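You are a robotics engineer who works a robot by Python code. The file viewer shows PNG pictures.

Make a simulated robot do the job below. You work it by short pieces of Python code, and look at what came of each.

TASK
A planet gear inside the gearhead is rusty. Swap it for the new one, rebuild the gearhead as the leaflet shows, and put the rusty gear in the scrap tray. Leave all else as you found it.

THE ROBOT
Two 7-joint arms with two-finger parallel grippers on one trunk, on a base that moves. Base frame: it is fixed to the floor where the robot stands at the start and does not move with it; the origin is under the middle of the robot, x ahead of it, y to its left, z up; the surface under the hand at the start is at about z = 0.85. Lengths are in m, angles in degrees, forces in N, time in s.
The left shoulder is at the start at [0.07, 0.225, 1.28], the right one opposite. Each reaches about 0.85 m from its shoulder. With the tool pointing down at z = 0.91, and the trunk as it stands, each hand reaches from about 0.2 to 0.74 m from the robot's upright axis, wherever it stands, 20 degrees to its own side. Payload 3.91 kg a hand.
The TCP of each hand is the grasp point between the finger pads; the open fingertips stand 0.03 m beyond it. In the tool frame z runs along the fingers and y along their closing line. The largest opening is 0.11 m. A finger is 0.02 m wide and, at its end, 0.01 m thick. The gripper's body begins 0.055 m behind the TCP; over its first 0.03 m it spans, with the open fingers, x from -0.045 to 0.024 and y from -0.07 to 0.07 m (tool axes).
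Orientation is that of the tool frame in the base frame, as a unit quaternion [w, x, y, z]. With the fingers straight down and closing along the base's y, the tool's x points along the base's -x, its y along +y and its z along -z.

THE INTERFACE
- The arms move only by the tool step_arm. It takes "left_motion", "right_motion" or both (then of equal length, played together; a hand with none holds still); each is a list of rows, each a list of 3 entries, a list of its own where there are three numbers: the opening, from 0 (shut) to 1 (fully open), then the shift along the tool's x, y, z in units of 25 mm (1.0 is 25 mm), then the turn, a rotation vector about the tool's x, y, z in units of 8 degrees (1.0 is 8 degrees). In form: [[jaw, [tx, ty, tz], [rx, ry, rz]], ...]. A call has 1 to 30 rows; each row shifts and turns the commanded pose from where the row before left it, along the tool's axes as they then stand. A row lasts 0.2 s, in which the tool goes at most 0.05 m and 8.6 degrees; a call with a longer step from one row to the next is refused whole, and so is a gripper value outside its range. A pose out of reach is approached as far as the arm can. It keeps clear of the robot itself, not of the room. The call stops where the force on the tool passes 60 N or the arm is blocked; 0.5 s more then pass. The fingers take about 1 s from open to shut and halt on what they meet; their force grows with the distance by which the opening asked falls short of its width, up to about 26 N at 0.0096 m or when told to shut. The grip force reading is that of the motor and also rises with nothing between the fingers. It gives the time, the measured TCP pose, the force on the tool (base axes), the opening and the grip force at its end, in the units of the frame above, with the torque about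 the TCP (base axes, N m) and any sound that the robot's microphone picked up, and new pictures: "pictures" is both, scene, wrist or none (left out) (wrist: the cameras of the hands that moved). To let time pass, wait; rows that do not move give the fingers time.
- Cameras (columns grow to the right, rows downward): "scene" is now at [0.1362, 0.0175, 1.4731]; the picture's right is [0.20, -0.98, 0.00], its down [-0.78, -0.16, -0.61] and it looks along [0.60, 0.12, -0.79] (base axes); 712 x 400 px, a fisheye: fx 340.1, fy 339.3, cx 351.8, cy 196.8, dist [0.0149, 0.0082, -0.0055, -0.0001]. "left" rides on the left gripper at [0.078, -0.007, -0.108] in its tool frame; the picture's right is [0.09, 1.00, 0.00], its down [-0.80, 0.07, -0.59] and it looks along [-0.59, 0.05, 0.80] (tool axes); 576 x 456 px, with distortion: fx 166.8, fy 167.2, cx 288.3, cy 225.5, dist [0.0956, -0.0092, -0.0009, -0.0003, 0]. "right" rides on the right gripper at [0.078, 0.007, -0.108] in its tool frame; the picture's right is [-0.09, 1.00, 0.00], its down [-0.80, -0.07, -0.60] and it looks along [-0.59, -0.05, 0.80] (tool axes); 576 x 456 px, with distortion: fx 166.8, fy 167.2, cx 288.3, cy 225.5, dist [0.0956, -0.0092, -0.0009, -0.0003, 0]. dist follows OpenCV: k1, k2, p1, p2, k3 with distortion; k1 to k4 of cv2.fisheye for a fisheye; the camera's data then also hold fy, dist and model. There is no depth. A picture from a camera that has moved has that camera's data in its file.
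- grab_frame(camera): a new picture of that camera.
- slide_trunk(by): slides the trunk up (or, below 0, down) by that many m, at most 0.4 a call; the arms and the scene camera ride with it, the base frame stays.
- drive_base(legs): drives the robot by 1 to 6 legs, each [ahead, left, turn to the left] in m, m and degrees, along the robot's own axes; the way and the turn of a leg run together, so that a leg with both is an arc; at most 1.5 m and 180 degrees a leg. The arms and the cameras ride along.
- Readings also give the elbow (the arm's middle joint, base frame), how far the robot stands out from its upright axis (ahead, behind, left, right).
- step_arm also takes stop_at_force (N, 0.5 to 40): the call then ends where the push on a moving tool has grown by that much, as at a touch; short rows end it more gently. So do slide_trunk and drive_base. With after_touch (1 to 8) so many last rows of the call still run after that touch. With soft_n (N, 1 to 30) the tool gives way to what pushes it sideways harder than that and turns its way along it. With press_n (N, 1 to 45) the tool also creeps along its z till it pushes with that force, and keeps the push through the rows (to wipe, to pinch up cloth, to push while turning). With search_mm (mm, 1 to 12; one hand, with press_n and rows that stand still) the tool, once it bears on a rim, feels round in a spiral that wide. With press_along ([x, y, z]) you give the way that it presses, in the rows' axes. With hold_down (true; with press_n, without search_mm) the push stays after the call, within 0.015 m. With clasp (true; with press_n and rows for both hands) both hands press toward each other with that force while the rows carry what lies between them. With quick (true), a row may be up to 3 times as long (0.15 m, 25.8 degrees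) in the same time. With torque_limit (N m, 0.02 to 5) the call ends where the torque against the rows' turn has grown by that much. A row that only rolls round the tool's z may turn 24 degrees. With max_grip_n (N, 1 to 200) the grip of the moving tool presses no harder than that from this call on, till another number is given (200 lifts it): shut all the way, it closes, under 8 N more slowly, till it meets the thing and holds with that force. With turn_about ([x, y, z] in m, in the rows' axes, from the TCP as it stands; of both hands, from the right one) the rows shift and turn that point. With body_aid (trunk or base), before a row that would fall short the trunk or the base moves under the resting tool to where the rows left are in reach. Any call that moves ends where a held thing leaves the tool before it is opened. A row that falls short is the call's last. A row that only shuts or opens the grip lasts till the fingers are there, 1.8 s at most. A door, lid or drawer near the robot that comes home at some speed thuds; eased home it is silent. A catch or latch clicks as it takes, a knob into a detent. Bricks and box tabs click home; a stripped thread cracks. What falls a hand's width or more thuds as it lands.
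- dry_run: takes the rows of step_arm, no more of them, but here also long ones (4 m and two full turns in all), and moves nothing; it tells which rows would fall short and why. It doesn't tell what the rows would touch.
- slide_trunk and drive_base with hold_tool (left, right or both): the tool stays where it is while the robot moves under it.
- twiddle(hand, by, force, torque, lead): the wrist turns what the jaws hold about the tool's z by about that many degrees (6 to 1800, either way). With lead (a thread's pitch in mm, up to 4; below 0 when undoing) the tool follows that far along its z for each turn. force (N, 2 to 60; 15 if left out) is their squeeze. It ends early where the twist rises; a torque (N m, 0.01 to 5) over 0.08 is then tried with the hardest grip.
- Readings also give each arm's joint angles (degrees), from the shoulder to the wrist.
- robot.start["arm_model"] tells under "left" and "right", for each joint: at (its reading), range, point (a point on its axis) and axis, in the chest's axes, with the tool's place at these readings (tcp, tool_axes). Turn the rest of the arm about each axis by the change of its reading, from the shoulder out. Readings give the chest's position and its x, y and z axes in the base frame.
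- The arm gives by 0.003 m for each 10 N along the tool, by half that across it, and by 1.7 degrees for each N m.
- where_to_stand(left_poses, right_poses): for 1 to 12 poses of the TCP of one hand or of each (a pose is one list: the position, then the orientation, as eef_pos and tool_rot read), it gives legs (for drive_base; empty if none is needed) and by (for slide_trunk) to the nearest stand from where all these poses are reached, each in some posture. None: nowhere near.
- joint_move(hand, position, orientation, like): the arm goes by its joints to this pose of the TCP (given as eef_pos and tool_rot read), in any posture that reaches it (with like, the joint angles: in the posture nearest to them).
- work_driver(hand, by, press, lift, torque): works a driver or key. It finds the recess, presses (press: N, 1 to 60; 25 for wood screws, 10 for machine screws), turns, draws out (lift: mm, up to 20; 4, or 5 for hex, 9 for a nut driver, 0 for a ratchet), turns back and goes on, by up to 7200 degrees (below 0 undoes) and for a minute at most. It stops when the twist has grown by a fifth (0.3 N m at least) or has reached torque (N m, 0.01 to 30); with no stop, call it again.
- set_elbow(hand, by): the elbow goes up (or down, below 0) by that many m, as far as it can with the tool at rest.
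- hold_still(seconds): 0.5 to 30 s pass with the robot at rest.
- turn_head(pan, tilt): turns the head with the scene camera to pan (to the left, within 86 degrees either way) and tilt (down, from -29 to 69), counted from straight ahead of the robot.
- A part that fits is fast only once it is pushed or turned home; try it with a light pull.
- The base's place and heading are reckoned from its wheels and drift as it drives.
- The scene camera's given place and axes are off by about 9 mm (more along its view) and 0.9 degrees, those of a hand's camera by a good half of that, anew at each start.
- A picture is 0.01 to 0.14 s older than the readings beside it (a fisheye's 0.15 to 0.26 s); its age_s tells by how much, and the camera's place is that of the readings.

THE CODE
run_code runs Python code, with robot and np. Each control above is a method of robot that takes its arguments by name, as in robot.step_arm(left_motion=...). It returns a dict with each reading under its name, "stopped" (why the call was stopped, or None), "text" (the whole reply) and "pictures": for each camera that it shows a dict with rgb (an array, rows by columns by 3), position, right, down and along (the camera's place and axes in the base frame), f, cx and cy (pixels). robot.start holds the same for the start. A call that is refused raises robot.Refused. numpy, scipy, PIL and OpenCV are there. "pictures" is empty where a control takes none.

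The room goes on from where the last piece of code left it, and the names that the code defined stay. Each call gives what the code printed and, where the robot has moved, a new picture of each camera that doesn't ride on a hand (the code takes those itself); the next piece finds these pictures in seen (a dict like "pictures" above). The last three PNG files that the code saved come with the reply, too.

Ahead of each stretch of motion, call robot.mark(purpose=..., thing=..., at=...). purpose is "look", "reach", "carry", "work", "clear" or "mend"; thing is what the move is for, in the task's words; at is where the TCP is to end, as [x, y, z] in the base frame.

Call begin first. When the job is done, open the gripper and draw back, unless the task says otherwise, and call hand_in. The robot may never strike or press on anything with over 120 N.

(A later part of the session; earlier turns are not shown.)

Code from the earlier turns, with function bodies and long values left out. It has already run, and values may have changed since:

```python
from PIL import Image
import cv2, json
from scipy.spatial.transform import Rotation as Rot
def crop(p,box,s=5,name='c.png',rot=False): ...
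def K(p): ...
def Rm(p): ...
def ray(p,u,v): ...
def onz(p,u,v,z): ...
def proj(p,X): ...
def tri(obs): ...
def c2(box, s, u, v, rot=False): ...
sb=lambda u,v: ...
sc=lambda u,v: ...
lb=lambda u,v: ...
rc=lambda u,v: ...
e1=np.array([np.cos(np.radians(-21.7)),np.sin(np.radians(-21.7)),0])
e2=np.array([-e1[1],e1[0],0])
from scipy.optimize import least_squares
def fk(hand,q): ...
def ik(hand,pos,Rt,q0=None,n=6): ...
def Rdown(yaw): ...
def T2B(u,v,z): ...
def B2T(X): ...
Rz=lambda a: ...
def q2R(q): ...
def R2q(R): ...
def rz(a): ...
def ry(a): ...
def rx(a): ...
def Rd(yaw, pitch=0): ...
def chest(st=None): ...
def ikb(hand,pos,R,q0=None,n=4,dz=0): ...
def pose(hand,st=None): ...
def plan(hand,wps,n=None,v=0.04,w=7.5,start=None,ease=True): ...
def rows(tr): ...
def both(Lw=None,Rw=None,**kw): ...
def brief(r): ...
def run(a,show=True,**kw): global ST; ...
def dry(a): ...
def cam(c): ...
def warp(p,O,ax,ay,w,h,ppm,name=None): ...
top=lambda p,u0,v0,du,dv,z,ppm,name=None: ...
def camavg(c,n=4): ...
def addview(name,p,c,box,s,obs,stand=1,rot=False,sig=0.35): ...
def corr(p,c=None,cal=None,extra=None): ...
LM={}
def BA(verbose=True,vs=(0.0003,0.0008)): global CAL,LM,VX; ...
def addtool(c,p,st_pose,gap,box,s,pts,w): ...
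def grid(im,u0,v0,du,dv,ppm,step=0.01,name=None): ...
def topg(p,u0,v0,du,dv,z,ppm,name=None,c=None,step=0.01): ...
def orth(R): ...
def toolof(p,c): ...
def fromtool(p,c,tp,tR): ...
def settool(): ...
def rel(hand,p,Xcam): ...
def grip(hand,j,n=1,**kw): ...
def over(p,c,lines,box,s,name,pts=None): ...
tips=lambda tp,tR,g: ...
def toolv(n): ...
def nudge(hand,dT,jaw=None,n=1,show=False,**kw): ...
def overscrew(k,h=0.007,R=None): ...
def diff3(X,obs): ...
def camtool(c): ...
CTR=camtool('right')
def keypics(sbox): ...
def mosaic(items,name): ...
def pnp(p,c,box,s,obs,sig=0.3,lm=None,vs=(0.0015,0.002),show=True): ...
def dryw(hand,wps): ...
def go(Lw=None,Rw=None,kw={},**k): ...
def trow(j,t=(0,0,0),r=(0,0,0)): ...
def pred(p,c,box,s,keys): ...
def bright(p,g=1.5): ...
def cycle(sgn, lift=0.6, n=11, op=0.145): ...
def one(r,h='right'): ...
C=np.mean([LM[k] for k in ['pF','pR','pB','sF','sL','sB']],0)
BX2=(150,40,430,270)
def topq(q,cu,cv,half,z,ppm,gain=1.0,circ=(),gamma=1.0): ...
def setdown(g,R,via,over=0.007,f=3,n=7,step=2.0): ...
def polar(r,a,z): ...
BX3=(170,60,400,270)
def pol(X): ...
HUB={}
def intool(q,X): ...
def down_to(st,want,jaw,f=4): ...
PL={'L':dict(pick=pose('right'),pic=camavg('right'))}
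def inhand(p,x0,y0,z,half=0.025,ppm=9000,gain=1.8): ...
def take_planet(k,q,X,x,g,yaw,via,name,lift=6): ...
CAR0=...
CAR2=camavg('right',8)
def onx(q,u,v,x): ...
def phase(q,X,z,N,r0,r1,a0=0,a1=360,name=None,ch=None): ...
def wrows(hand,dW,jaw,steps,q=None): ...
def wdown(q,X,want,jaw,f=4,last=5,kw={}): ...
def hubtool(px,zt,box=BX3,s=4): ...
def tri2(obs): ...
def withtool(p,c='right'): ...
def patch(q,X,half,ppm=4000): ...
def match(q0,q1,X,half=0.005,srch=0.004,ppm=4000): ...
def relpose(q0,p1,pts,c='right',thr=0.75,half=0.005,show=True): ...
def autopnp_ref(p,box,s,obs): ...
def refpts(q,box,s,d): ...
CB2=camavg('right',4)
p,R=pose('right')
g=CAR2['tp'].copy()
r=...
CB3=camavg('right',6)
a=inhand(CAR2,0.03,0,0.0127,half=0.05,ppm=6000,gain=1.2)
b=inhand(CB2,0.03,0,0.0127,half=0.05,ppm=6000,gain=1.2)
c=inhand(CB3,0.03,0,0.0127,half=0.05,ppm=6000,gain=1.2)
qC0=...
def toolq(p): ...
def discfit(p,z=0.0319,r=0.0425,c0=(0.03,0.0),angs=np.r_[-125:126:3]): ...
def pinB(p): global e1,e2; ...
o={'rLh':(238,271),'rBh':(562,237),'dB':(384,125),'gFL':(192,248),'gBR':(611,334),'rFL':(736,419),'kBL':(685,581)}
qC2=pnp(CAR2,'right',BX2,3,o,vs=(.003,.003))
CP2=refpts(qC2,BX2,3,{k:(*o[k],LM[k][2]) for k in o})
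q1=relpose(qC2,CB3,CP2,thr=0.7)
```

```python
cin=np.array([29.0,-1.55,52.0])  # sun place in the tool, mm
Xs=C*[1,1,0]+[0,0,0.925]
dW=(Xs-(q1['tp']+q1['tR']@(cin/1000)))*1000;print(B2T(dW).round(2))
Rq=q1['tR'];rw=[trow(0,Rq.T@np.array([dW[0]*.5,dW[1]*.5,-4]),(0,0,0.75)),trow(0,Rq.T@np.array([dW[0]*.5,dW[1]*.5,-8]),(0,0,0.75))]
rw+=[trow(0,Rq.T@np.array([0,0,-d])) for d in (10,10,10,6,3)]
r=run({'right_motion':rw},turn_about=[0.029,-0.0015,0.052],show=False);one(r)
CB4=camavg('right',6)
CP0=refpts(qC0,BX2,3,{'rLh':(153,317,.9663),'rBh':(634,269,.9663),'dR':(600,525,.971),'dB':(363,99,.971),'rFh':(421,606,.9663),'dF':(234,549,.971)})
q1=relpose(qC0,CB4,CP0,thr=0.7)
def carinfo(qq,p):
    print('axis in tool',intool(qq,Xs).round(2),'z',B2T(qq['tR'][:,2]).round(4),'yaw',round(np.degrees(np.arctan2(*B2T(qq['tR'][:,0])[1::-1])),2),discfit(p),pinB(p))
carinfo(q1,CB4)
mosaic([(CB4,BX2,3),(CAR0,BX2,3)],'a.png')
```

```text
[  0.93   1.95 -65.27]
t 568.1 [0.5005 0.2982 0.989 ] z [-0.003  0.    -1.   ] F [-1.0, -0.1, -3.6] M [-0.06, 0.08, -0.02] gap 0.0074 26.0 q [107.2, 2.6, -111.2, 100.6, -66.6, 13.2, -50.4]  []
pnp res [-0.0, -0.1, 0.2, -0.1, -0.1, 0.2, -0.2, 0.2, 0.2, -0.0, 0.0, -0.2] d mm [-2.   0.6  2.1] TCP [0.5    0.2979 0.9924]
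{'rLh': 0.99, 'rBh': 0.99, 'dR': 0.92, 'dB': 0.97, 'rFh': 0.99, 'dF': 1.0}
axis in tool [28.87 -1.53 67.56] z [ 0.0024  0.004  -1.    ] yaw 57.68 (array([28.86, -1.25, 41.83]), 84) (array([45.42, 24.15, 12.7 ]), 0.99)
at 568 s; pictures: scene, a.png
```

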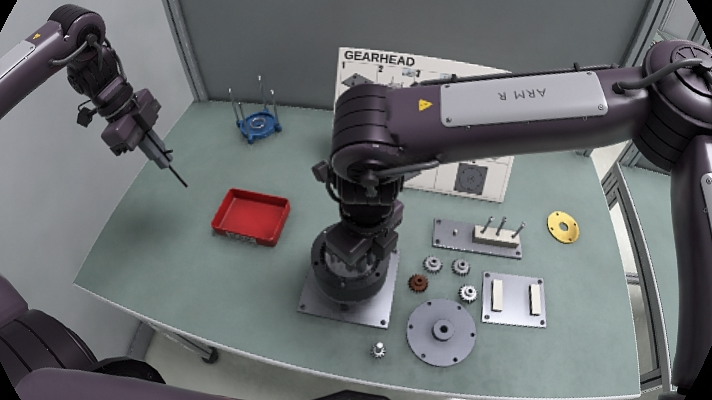

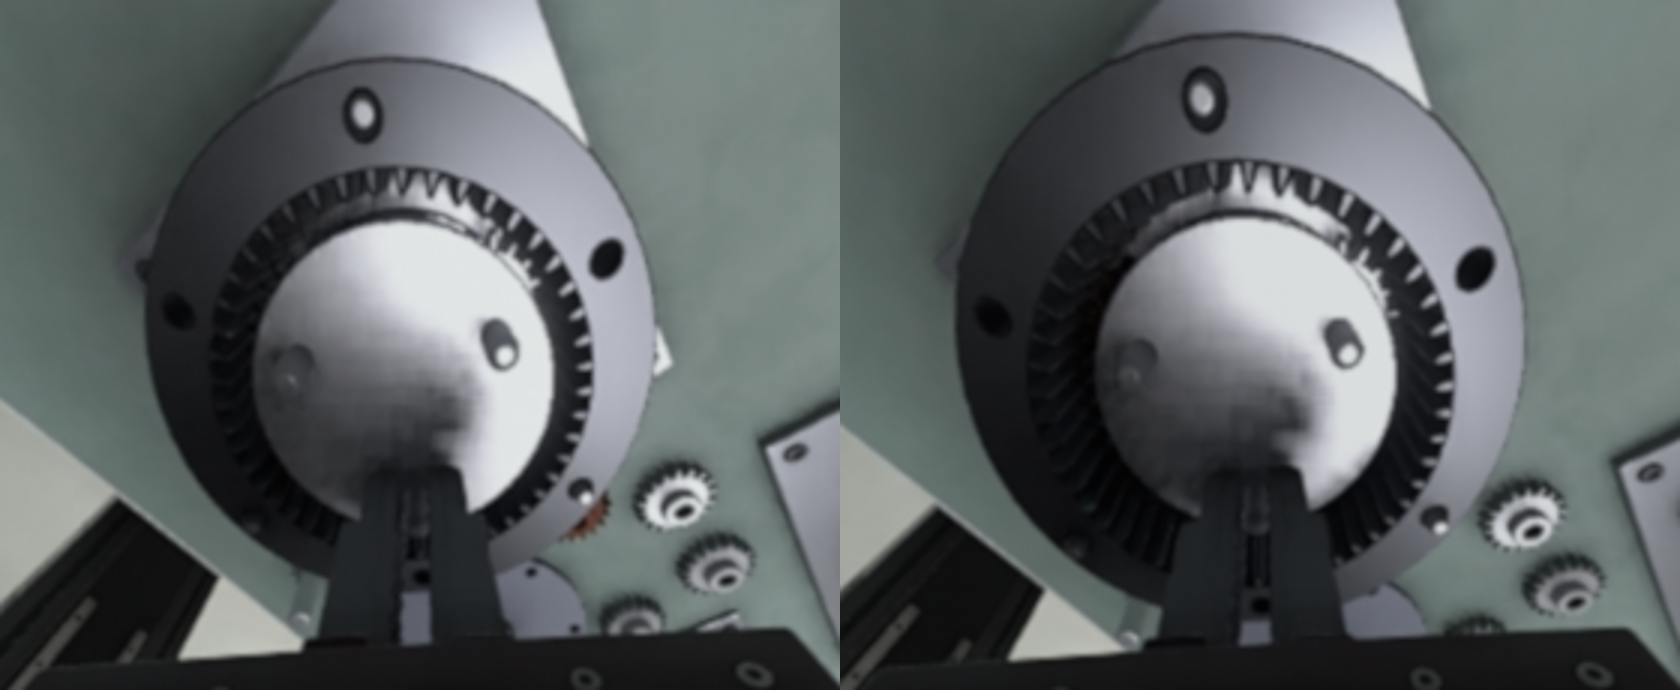

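```python
r=run({'right_motion':[trow(0,(0,-0.05,2.5))]*4+[trow(0,(0,0,1.5))]*6},stop_at_force=4.5,show=False);one(r)
CB5=camavg('right',6);q1=relpose(qC0,CB5,CP0,thr=0.7);carinfo(q1,CB5)
mosaic([(CB5,BX2,3),(CAR0,BX2,3)],'a.png')
```

```text
t 570.7 [0.5002 0.2993 0.9732] z [-0.003  0.    -1.   ] F [0.1, -0.5, -3.4] M [-0.07, 0.06, -0.01] gap 0.0074 26.0 q [105.5, 2.0, -112.5, 99.8, -65.5, 11.6, -50.8] stopped in row 10 (right hand): the force on the tool changed by as much as was asked; the commanded pose now lies on the row's line, as far along as the tool got []
pnp res [0.1, -0.2, 0.3, -0.1, -0.2, 0.1, -0.2, 0.1, 0.1, -0.1, -0.0, 0.1] d mm [-2.2  0.7  2.4] TCP [0.5005 0.2983 0.9765]
{'rLh': 0.99, 'rBh': 0.99, 'dR': 0.98, 'dB': 0.97, 'rFh': 0.99, 'dF': 1.0}
axis in tool [28.49 -1.58 51.55] z [-0.0017  0.004  -1.    ] yaw 57.67 (array([28.86, -1.25, 41.85]), 84) (array([45.58, 24.  , 12.7 ]), 0.99)
at 571 s; pictures: scene, a.png
```

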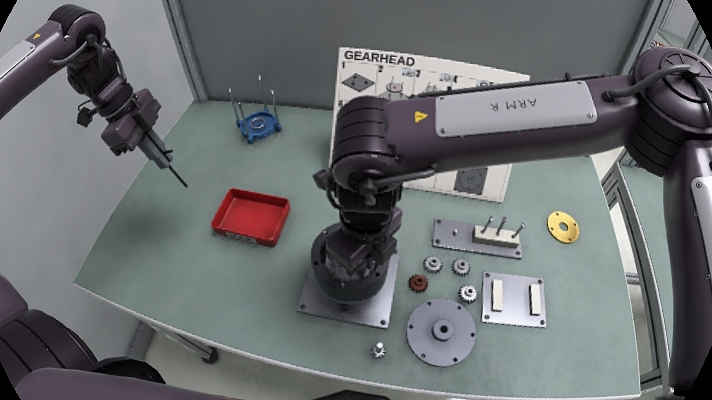

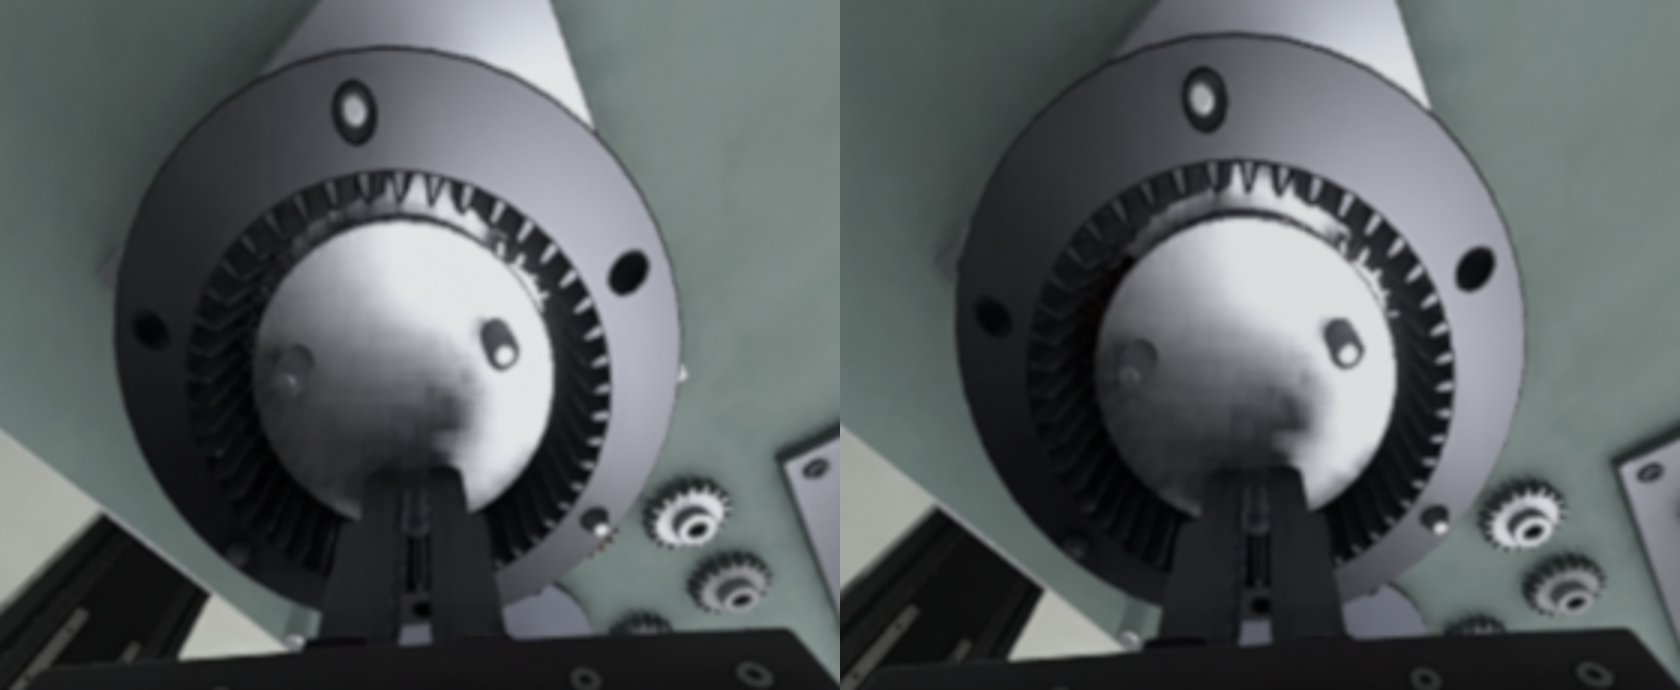

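```python
p,R=pose('right')
robot.mark(purpose='clear',thing='upper carrier',at=[float(x) for x in p+[0,0,0.045]])
r=run({'right_motion':[trow(0,(0,0,0.3)),trow(0.15),trow(0.15,(0,0,-4)),trow(0.15,(0,0,-10)),trow(0.16,(0,0,-14)),trow(0.19,(0,0,-12)),trow(0.21,(0,0,-6))]},show=False);one(r)
CB6=camavg('right',6);qC6=relpose(qC0,CB6,CP0,thr=0.7)
crop(CB6,(200,90,380,240),7,'a.png')
print({k:[kk for kk in PL[k]] for k in PL})
mosaic([(PL['F']['tpic'],BX3,4),(PL['F']['tpic2'],BX3,4)],'b.png')
mosaic([(PL['F']['pic'],BX3,4),(PL['F']['up'],BX3,4)],'c.png')
for k in PL:
    for n in ['pic','up','tpic','tpic2']:
        if n in PL[k]: print(k,n,B2T(PL[k][n]['tp']).round(4),round(np.degrees(np.arctan2(*B2T(PL[k][n]['tR'][:,0])[1::-1])),1))
```

```text
t 572.8 [0.5008 0.3007 1.0187] z [-0.003  0.    -1.   ] F [-0.2, 0.4, -0.1] M [0.02, 0.01, -0.04] gap 0.0228 0.1 q [109.9, 3.7, -108.2, 101.5, -69.2, 16.2, -50.4]  []
pnp res [-0.2, -0.2, 0.2, 0.0, -0.1, 0.2, -0.4, 0.1, 0.3, 0.1, 0.5, -0.8] d mm [-2.   0.8  2.8] TCP [0.5001 0.2984 1.0221]
{'rLh': 0.98, 'rBh': 0.99, 'dR': 0.9, 'dB': 0.96, 'rFh': 0.92, 'dF': 0.9}
{'L': ['pick', 'pic', 'up', 'table', 'tpic', 'tpic2'], 'B': ['pick', 'pic', 'up', 'table', 'tpic', 'tpic2'], 'F': ['pick', 'pic', 'up', 'table', 'tpic', 'tpic2']}
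L pic [0.5017 0.348  0.9835] -61.4
L up [0.5023 0.3472 1.0194] -61.4
L tpic [0.5761 0.1658 0.8924] -61.2
L tpic2 [0.5727 0.1654 0.8927] -61.2
B pic [0.5406 0.3225 0.9838] -1.0
B up [0.5399 0.3233 1.0175] -1.0
B tpic [0.5711 0.1089 0.8926] -1.5
B tpic2 [0.5709 0.1093 0.8926] -1.1
F pic [0.5009 0.3006 0.9825] 59.1
F up [0.5006 0.3013 1.0199] 59.1
F tpic [0.5214 0.0958 0.8924] 59.1
F tpic2 [0.5204 0.0976 0.8919] 59.1
at 573 s; pictures: scene, a.png, b.png, c.png
```

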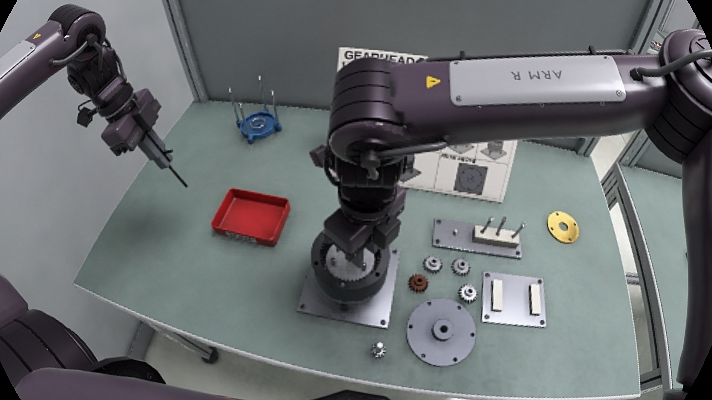

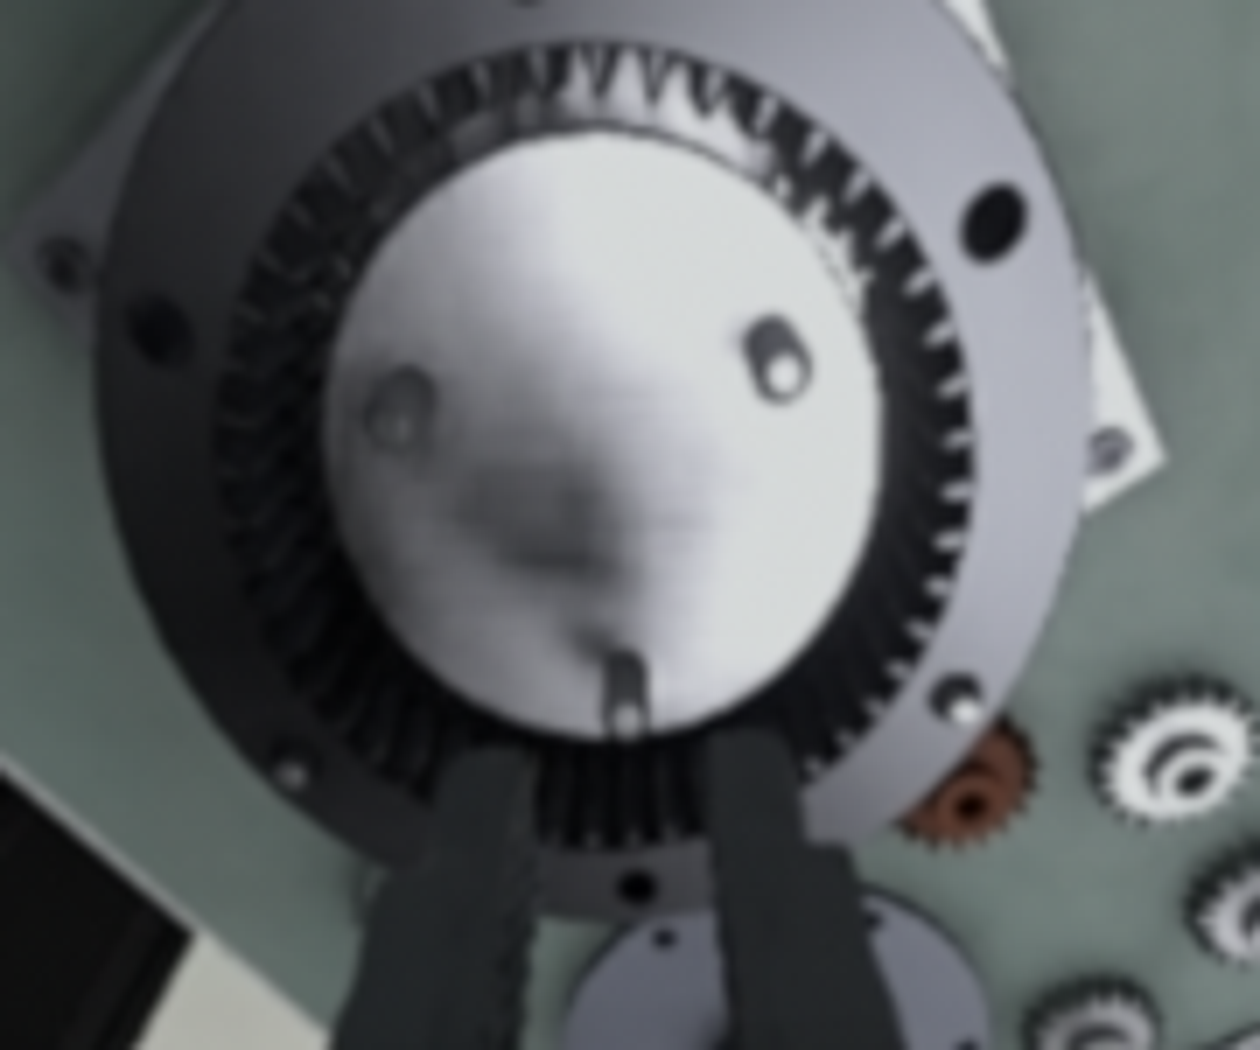

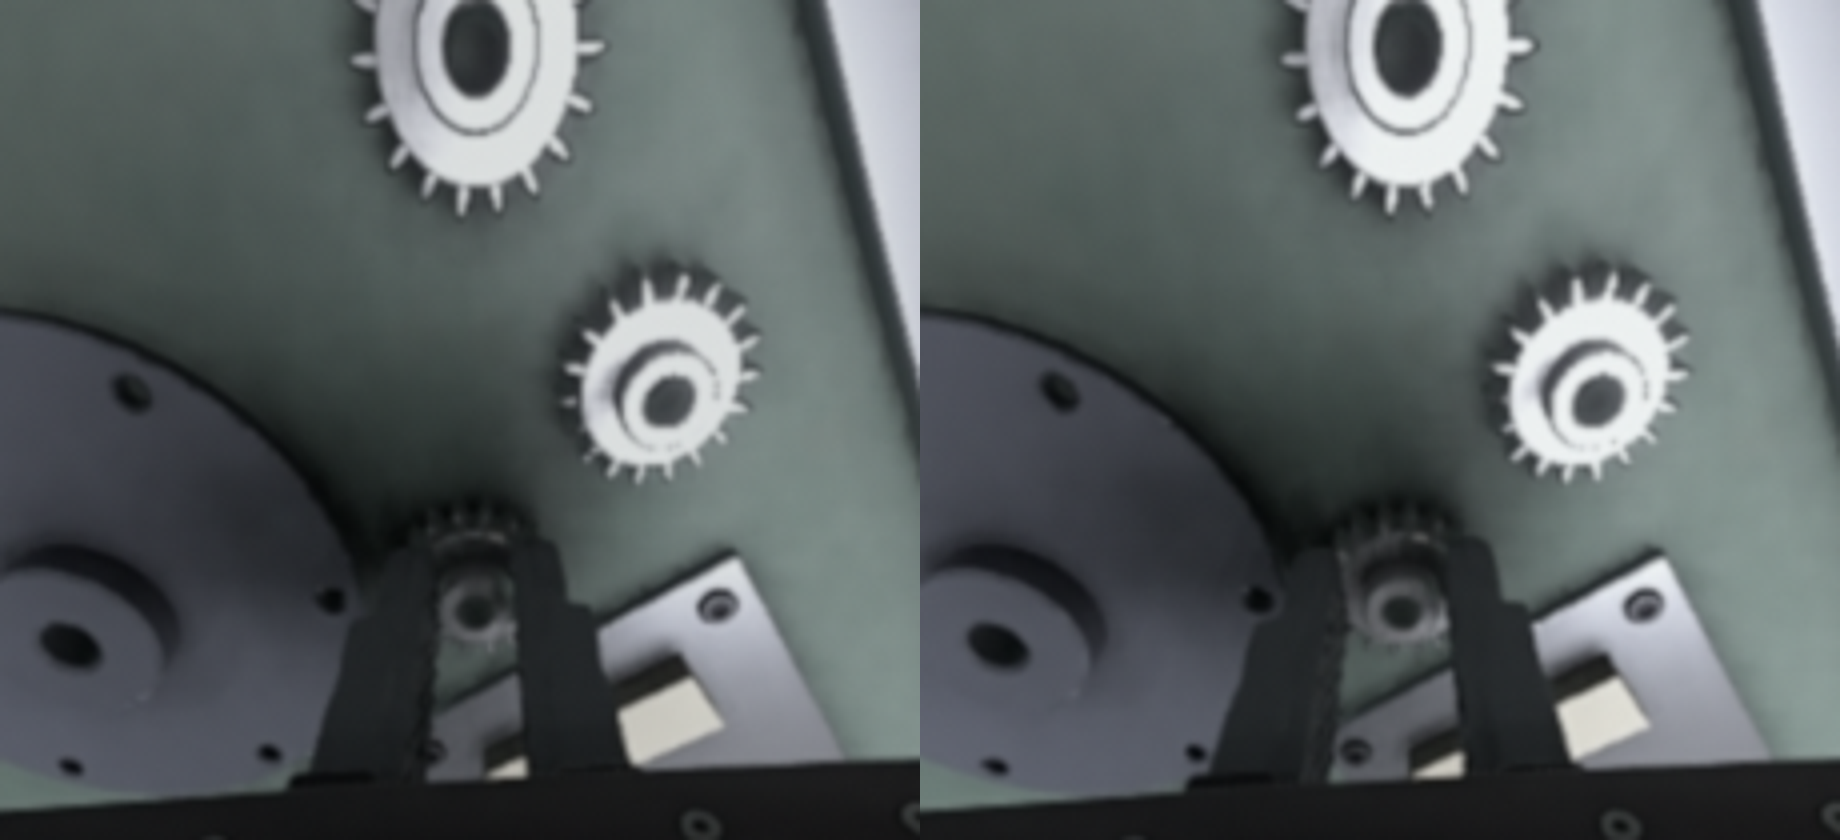

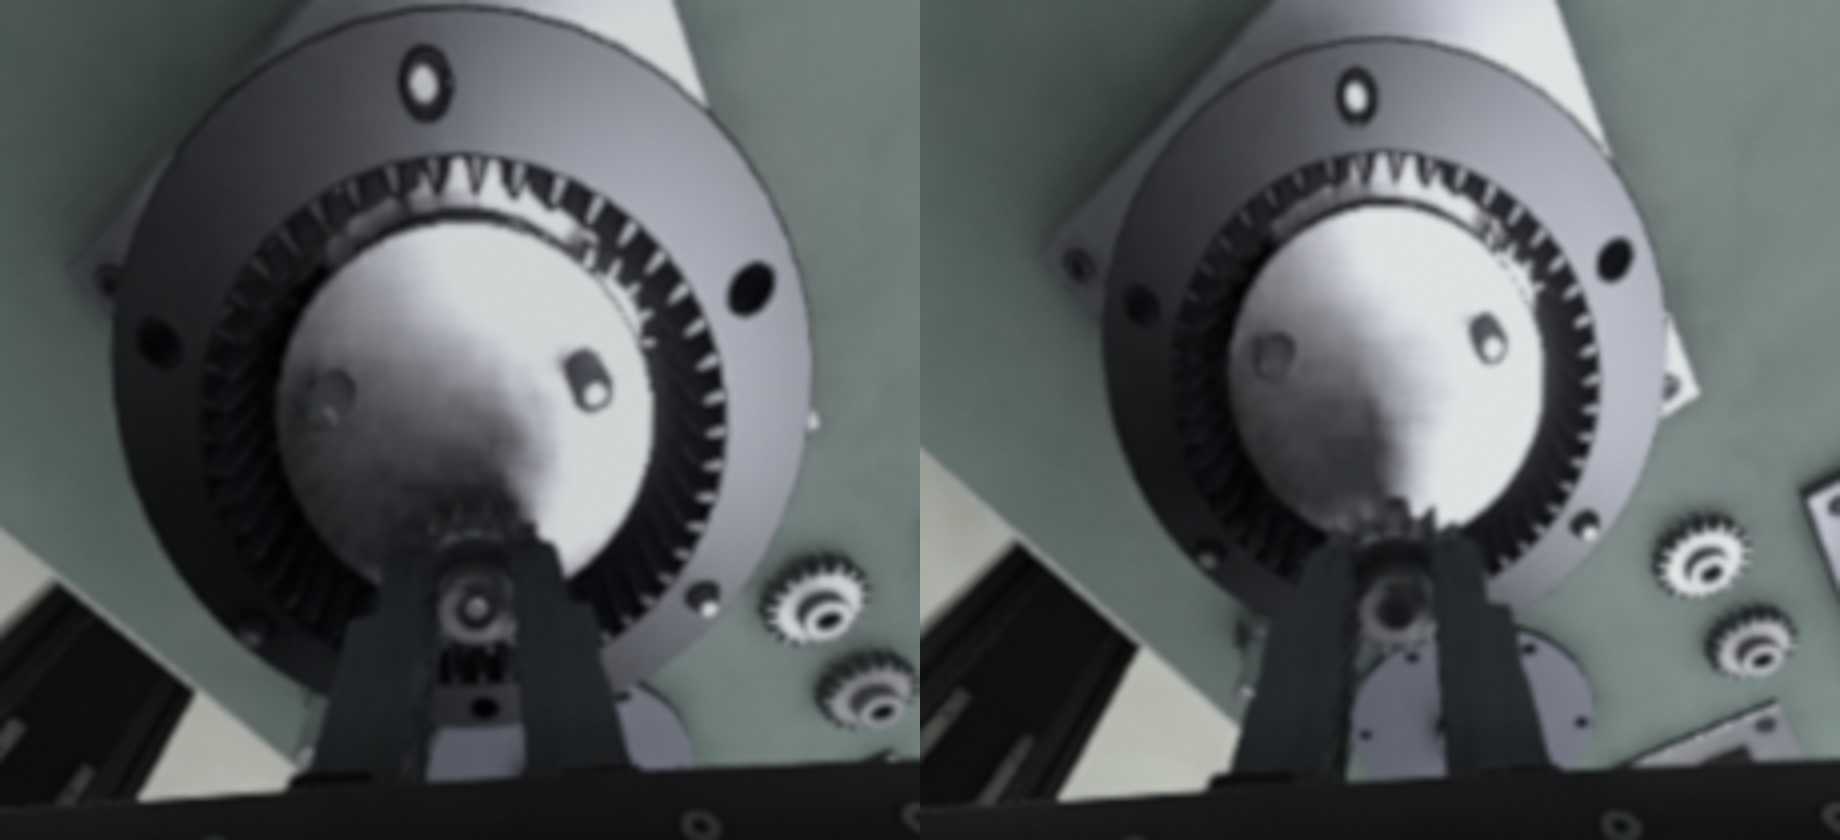

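```python
qFu=relpose(qC0,PL['F']['up'],CP0,thr=0.7)
XB0=onz(qFu,*c2(BX3,4,1492-920,348),0.9637);print('pinB before',pol(XB0))
Y,s=match(qFu,qC6,XB0);print('pinB now',pol(Y),s,(B2T(Y-XB0)*1000).round(2))
bx=(200,90,380,240)
print('now F',pol(onz(qC6,*c2(bx,7,626,718),0.9637)),'L',pol(onz(qC6,*c2(bx,7,393,426),0.9637)),'B',pol(onz(qC6,*c2(bx,7,781,372),0.9637)))
g=PL['F']['tpic']['tp'].copy()
robot.mark(purpose='reach',thing='upper planet gear',at=[float(x) for x in g])
r=go(Rw=[(T2B(0.508,0.20,1.02),Rd(-121),0.22),(g+[0,0,0.06],Rd(-121),0.22),(g+[0,0,0.013],Rd(-121),0.22,0.02)],kw=dict(show=False));one(r)
Fa=camavg('right',6)
qT=withtool(PL['F']['tpic2']);zh=qT['tp'][2]-0.0236
TP=refpts(qT,BX3,4,{'B':(678,400,zh),'lid1':(140,391,0.859),'lid2':(338,600,0.859),'kBL':(723,606,LM['kBL'][2]),'boss':(78,646,0.871),'self':(480,611,zh)})
q1=relpose(qT,Fa,TP,thr=0.7)
print(intool(q1,TP['self']).round(2),intool(qT,TP['self']).round(2),'rot',np.degrees(Rot.from_matrix(q1['tR'].T@qT['tR']).as_rotvec()).round(2))
mosaic([(Fa,BX3,4),(PL['F']['tpic2'],BX3,4)],'a.png')
```

```text
pnp res [-0.3, 0.0, 0.1, 0.1, 0.0, 0.1, -0.1, 0.0, 0.6, -0.5] d mm [-1.  -0.2  2.3] TCP [0.5    0.2998 1.0231]
{'rLh': 0.98, 'rBh': 0.99, 'dR': 0.95, 'dB': 0.97, 'rFh': 0.0, 'dF': 0.93}
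pinB before (np.float64(29.87), np.float64(-1.0), np.float64(0.9637))
pinB now (np.float64(30.93), np.float64(0.63), np.float64(0.9637)) 0.98844755 [1.06 0.86 0.  ]
now F (np.float64(28.74), np.float64(-118.58), np.float64(0.9637)) L (np.float64(29.65), np.float64(117.33), np.float64(0.9637)) B (np.float64(30.88), np.float64(1.46), np.float64(0.9637))
t 575.1 [0.5213 0.0945 0.903 ] z [ 0.     0.006 -1.   ] F [0.2, -0.3, -0.5] M [0.02, 0.01, 0.0] gap 0.0239 0.2 q [102.6, 34.9, -127.0, 111.7, -58.3, -1.0, -76.1]  []
pnp res [0.0, 0.0, -0.1, -0.2, 0.1, 0.1, -0.1, -0.1, 0.1, 0.1, -0.1, 0.2] d mm [ 0.8 -0.8  0.7] TCP [0.5216 0.0934 0.9063]
{'B': 0.99, 'lid1': 0.99, 'lid2': 0.97, 'kBL': 0.98, 'boss': 0.98, 'self': 0.97}
[-1.99 -1.7  36.04] [-4.01  0.75 23.6 ] rot [-0.15 -0.42 -0.3 ]
at 575 s; pictures: scene, a.png
```

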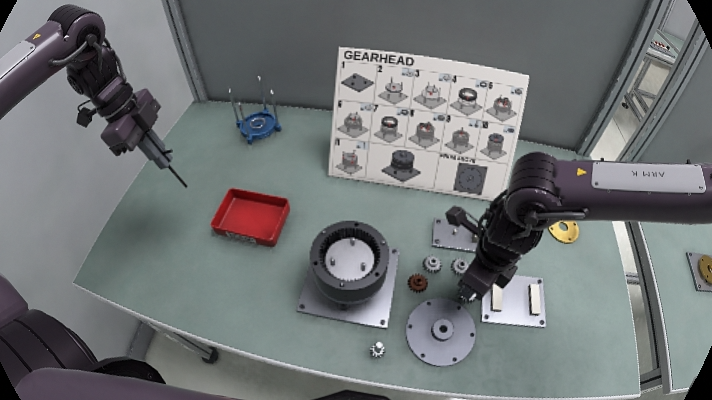

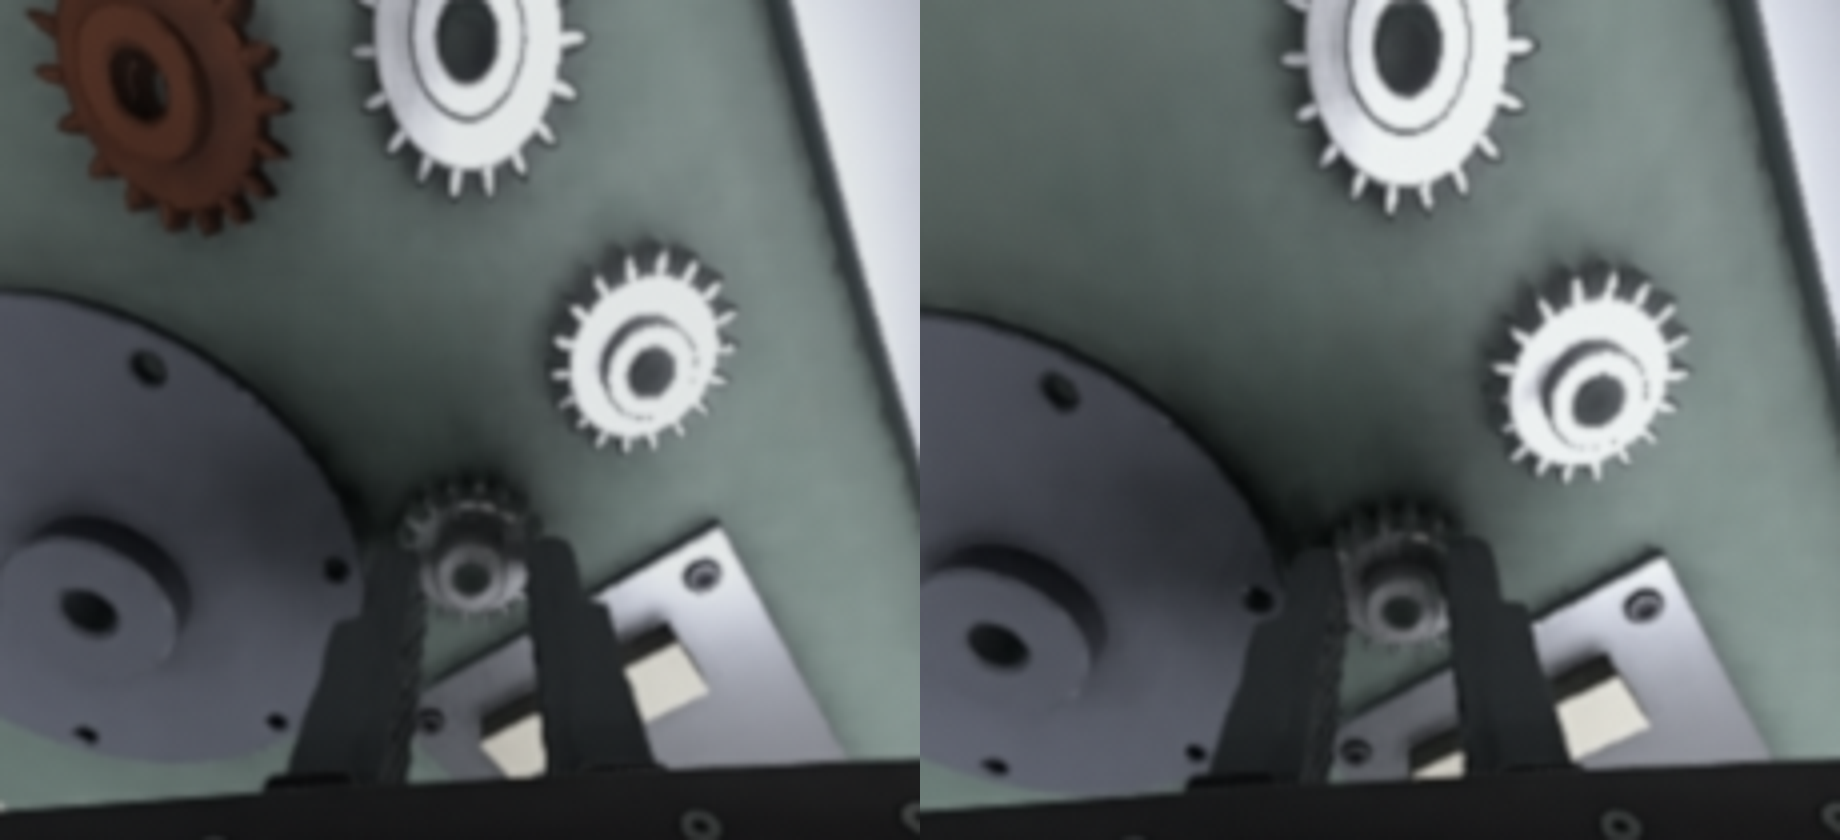

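```python
def discw(q,z=0.9445,r=0.0417,angs=np.r_[0:360:3],c0=None):
    c0=C if c0 is None else c0
    g=q['rgb'].astype(np.float32).mean(2);pts=[]
    for a in np.radians(angs):
        rr=np.arange(r-0.003,r+0.003,0.0001);Pn=c0*[1,1,0]+np.outer(rr*np.cos(a),e1)+np.outer(rr*np.sin(a),e2)+[0,0,z]
        uv=proj(q,Pn).astype(np.float32);v=cv2.remap(g,uv[None,:,0],uv[None,:,1],cv2.INTER_CUBIC)[0]
        d=-np.gradient(cv2.GaussianBlur(v[None],(0,0),2)[0]);i=d.argmax()
        if d[i]>0.6 and 2<i<len(rr)-3: pts.append(B2T(Pn[i]-C)[:2])
    pts=np.array(pts);so=least_squares(lambda x:(np.linalg.norm(pts-x[:2],axis=1)-x[2])/0.0002,[0,0,r],loss='cauchy',x_scale=.001)
    return (so.x*1000).round(2),len(pts)
A=np.r_[-70:190:3]
print('before',discw(qFu,angs=A),'now',discw(qC6,angs=A),discw(qC6),'C0',discw(qC0,angs=A),'CB5',discw(relpose(qC0,CB5,CP0,thr=.7,show=False),angs=A))
cu,cv=B2T(C)[:2]
Image.fromarray(np.hstack([topq(qFu,cu,cv,0.055,0.9445,7000,1.2,[0.0417]),topq(qC6,cu,cv,0.055,0.9445,7000,1.2,[0.0417])])).save('a.png')
cc=[(0.004,*B2T(HUB[k]-C)[:2]) for k in 'BFL']
Image.fromarray(np.hstack([topq(qFu,cu,cv,0.055,0.9637,7000,1.2,cc),topq(qC6,cu,cv,0.055,0.9637,7000,1.2,cc)])).save('b.png')
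```

```text
before (array([-3.000e-02, -2.300e-01,  4.169e+01]), 87) now (array([8.200e-01, 3.000e-02, 4.177e+01]), 87) (array([ 9.100e-01, -3.000e-02,  4.177e+01]), 120) C0 (array([ 2.000e-02, -5.800e-01,  4.187e+01]), 87) CB5 (array([ 4.20e-01, -1.00e-02,  4.19e+01]), 87)
at 575 s; pictures: a.png, b.png
```

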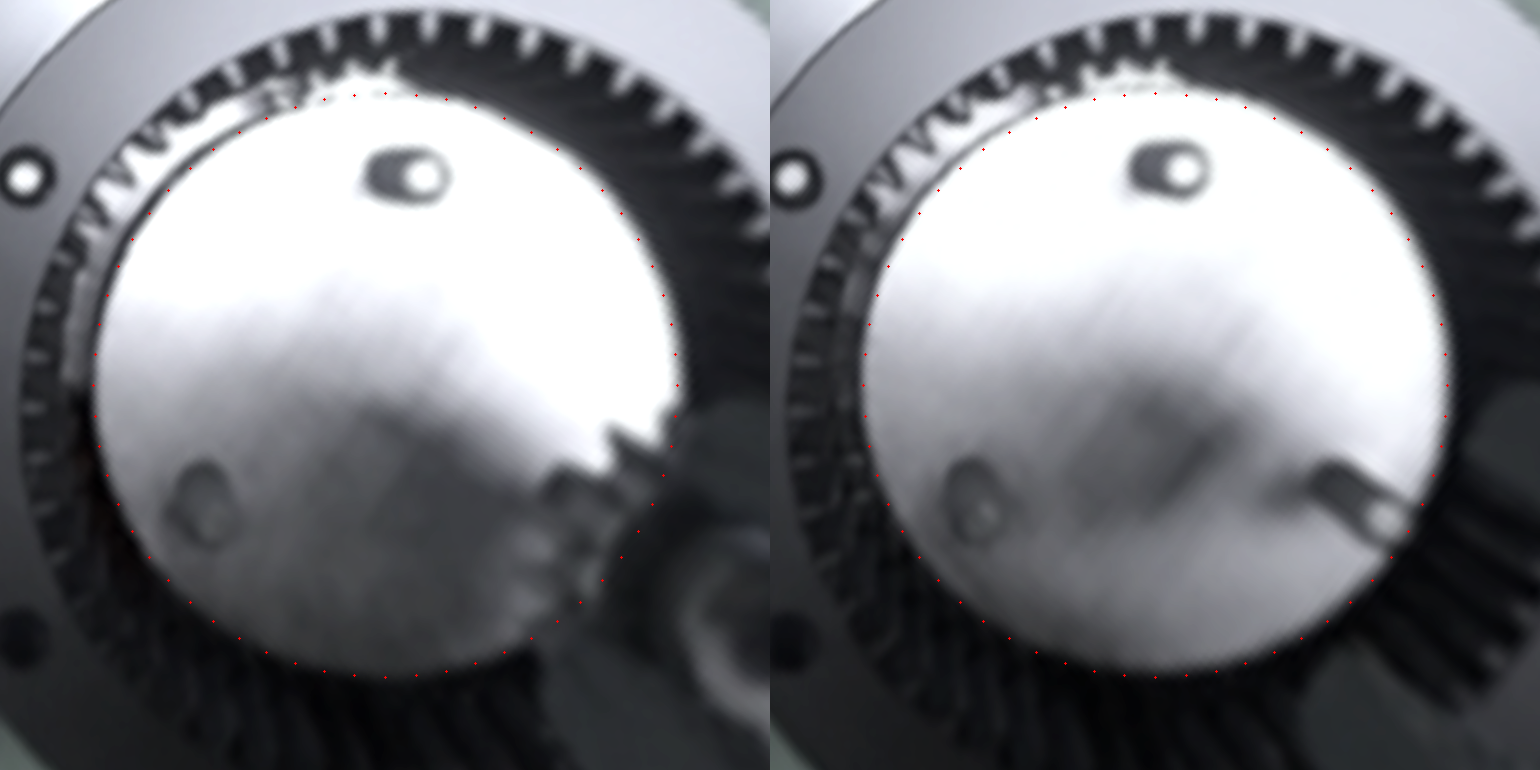

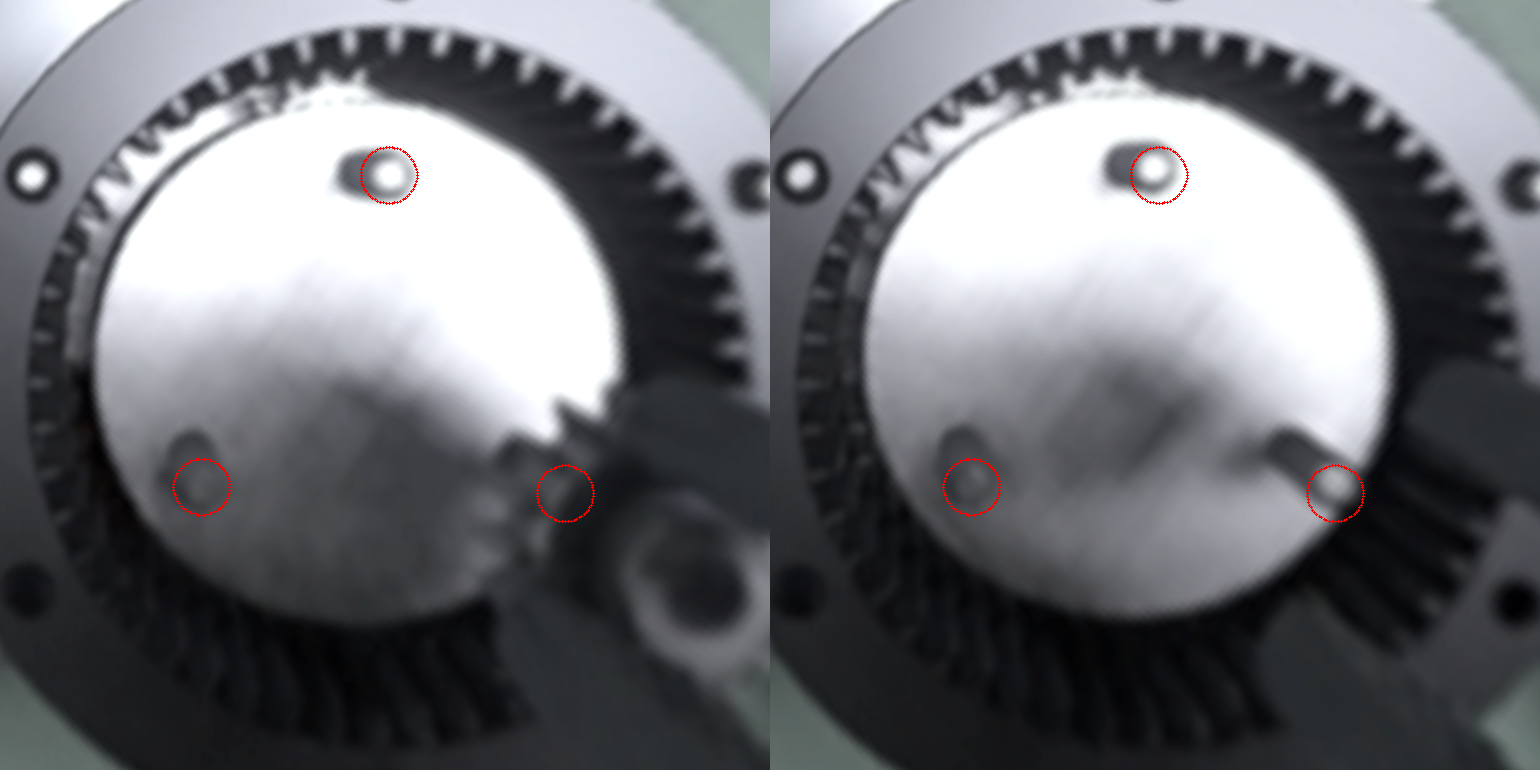

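```python
r=wdown(q1,TP['self'],(-3.8,0.0,23.8),0.21,f=2.5)
r=grip('right',0,show=False);one(r)
Fb=camavg('right',4)
p,R=pose('right');g=PL['F']['pic']['tp'].copy()
robot.mark(purpose='carry',thing='upper planet gear',at=[float(x) for x in g])
r=go(Rw=[(p+[0,0,0.03],R,0,0.02),(T2B(0.515,0.15,1.0),Rd(-121),0),(T2B(0.505,0.24,1.035),Rd(-121),0),(g+[0,0,0.045],Rd(-121),0,0.03),(g+[0,0,0.027],Rd(-121),0,0.012)],kw=dict(show=False));one(r)
Fc=camavg('right',6)
q1=relpose(qC0,Fc,CP0,thr=0.7)
qF0=relpose(qC0,PL['F']['pic'],CP0,thr=0.7)
print('pin nominal in tool: ref',intool(qF0,HUB['F']).round(2),'now',intool(q1,HUB['F']).round(2),'rot',np.degrees(Rot.from_matrix(q1['tR'].T@qF0['tR']).as_rotvec()).round(2))
ims=[inhand(x,-0.0035,0,0.0308,gain=2.5) for x in (PL['F']['tpic'],Fb,PL['F']['up'],Fc)]
Image.fromarray(np.hstack(ims)).save('b.png')
mosaic([(Fc,BX3,4),(PL['F']['up'],BX3,4)],'a.png')
```

```text
t 576.3 [0.5207 0.0968 0.8913] z [-0.001  0.004 -1.   ] F [-0.1, -0.8, 0.8] M [-0.01, 0.03, -0.04] gap 0.0239 0.1 q [98.3, 34.8, -124.9, 109.6, -59.0, -3.3, -77.4]  []
t 576.9 [0.521  0.0967 0.8913] z [ 0.002  0.001 -1.   ] F [0.0, -0.4, 2.4] M [-0.05, -0.01, -0.01] gap 0.0174 25.9 q [98.3, 34.7, -124.9, 109.5, -59.0, -3.2, -77.5]  [('right_mean force', [0.2, 0.09, 0.91])]
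t 579.6 [0.4998 0.3003 1.01  ] z [ 0.002  0.001 -1.   ] F [-0.3, -0.1, -0.2] M [-0.01, 0.02, -0.02] gap 0.0173 25.8 q [109.2, 3.1, -109.0, 101.1, -68.6, 15.3, -51.5]  []
pnp res [-0.3, -0.1, 0.1, 0.0, 0.1, 0.6, -0.2, 0.1, 0.3, -1.4, 0.1, -0.1] d mm [-2.8  0.2  1.1] TCP [0.4999 0.2993 1.0125]
{'rLh': 0.99, 'rBh': 0.99, 'dR': 0.9, 'dB': 0.95, 'rFh': 0.75, 'dF': 0.93}
pnp res [-0.2, -0.0, 0.0, 0.0, -0.1, 0.1, -0.0, 0.0, 0.3, 0.0, 0.2, -0.2] d mm [-2.2  1.   1.7] TCP [0.5003 0.2997 0.9866]
{'rLh': 0.99, 'rBh': 1.0, 'dR': 0.99, 'dB': 0.99, 'rFh': 0.96, 'dF': 0.99}
pin nominal in tool: ref [-2.49 -0.17 22.91] now [-2.76 -0.39 48.76] rot [ 0.36 -0.98 -0.3 ]
at 580 s; pictures: scene, b.png, a.png
```

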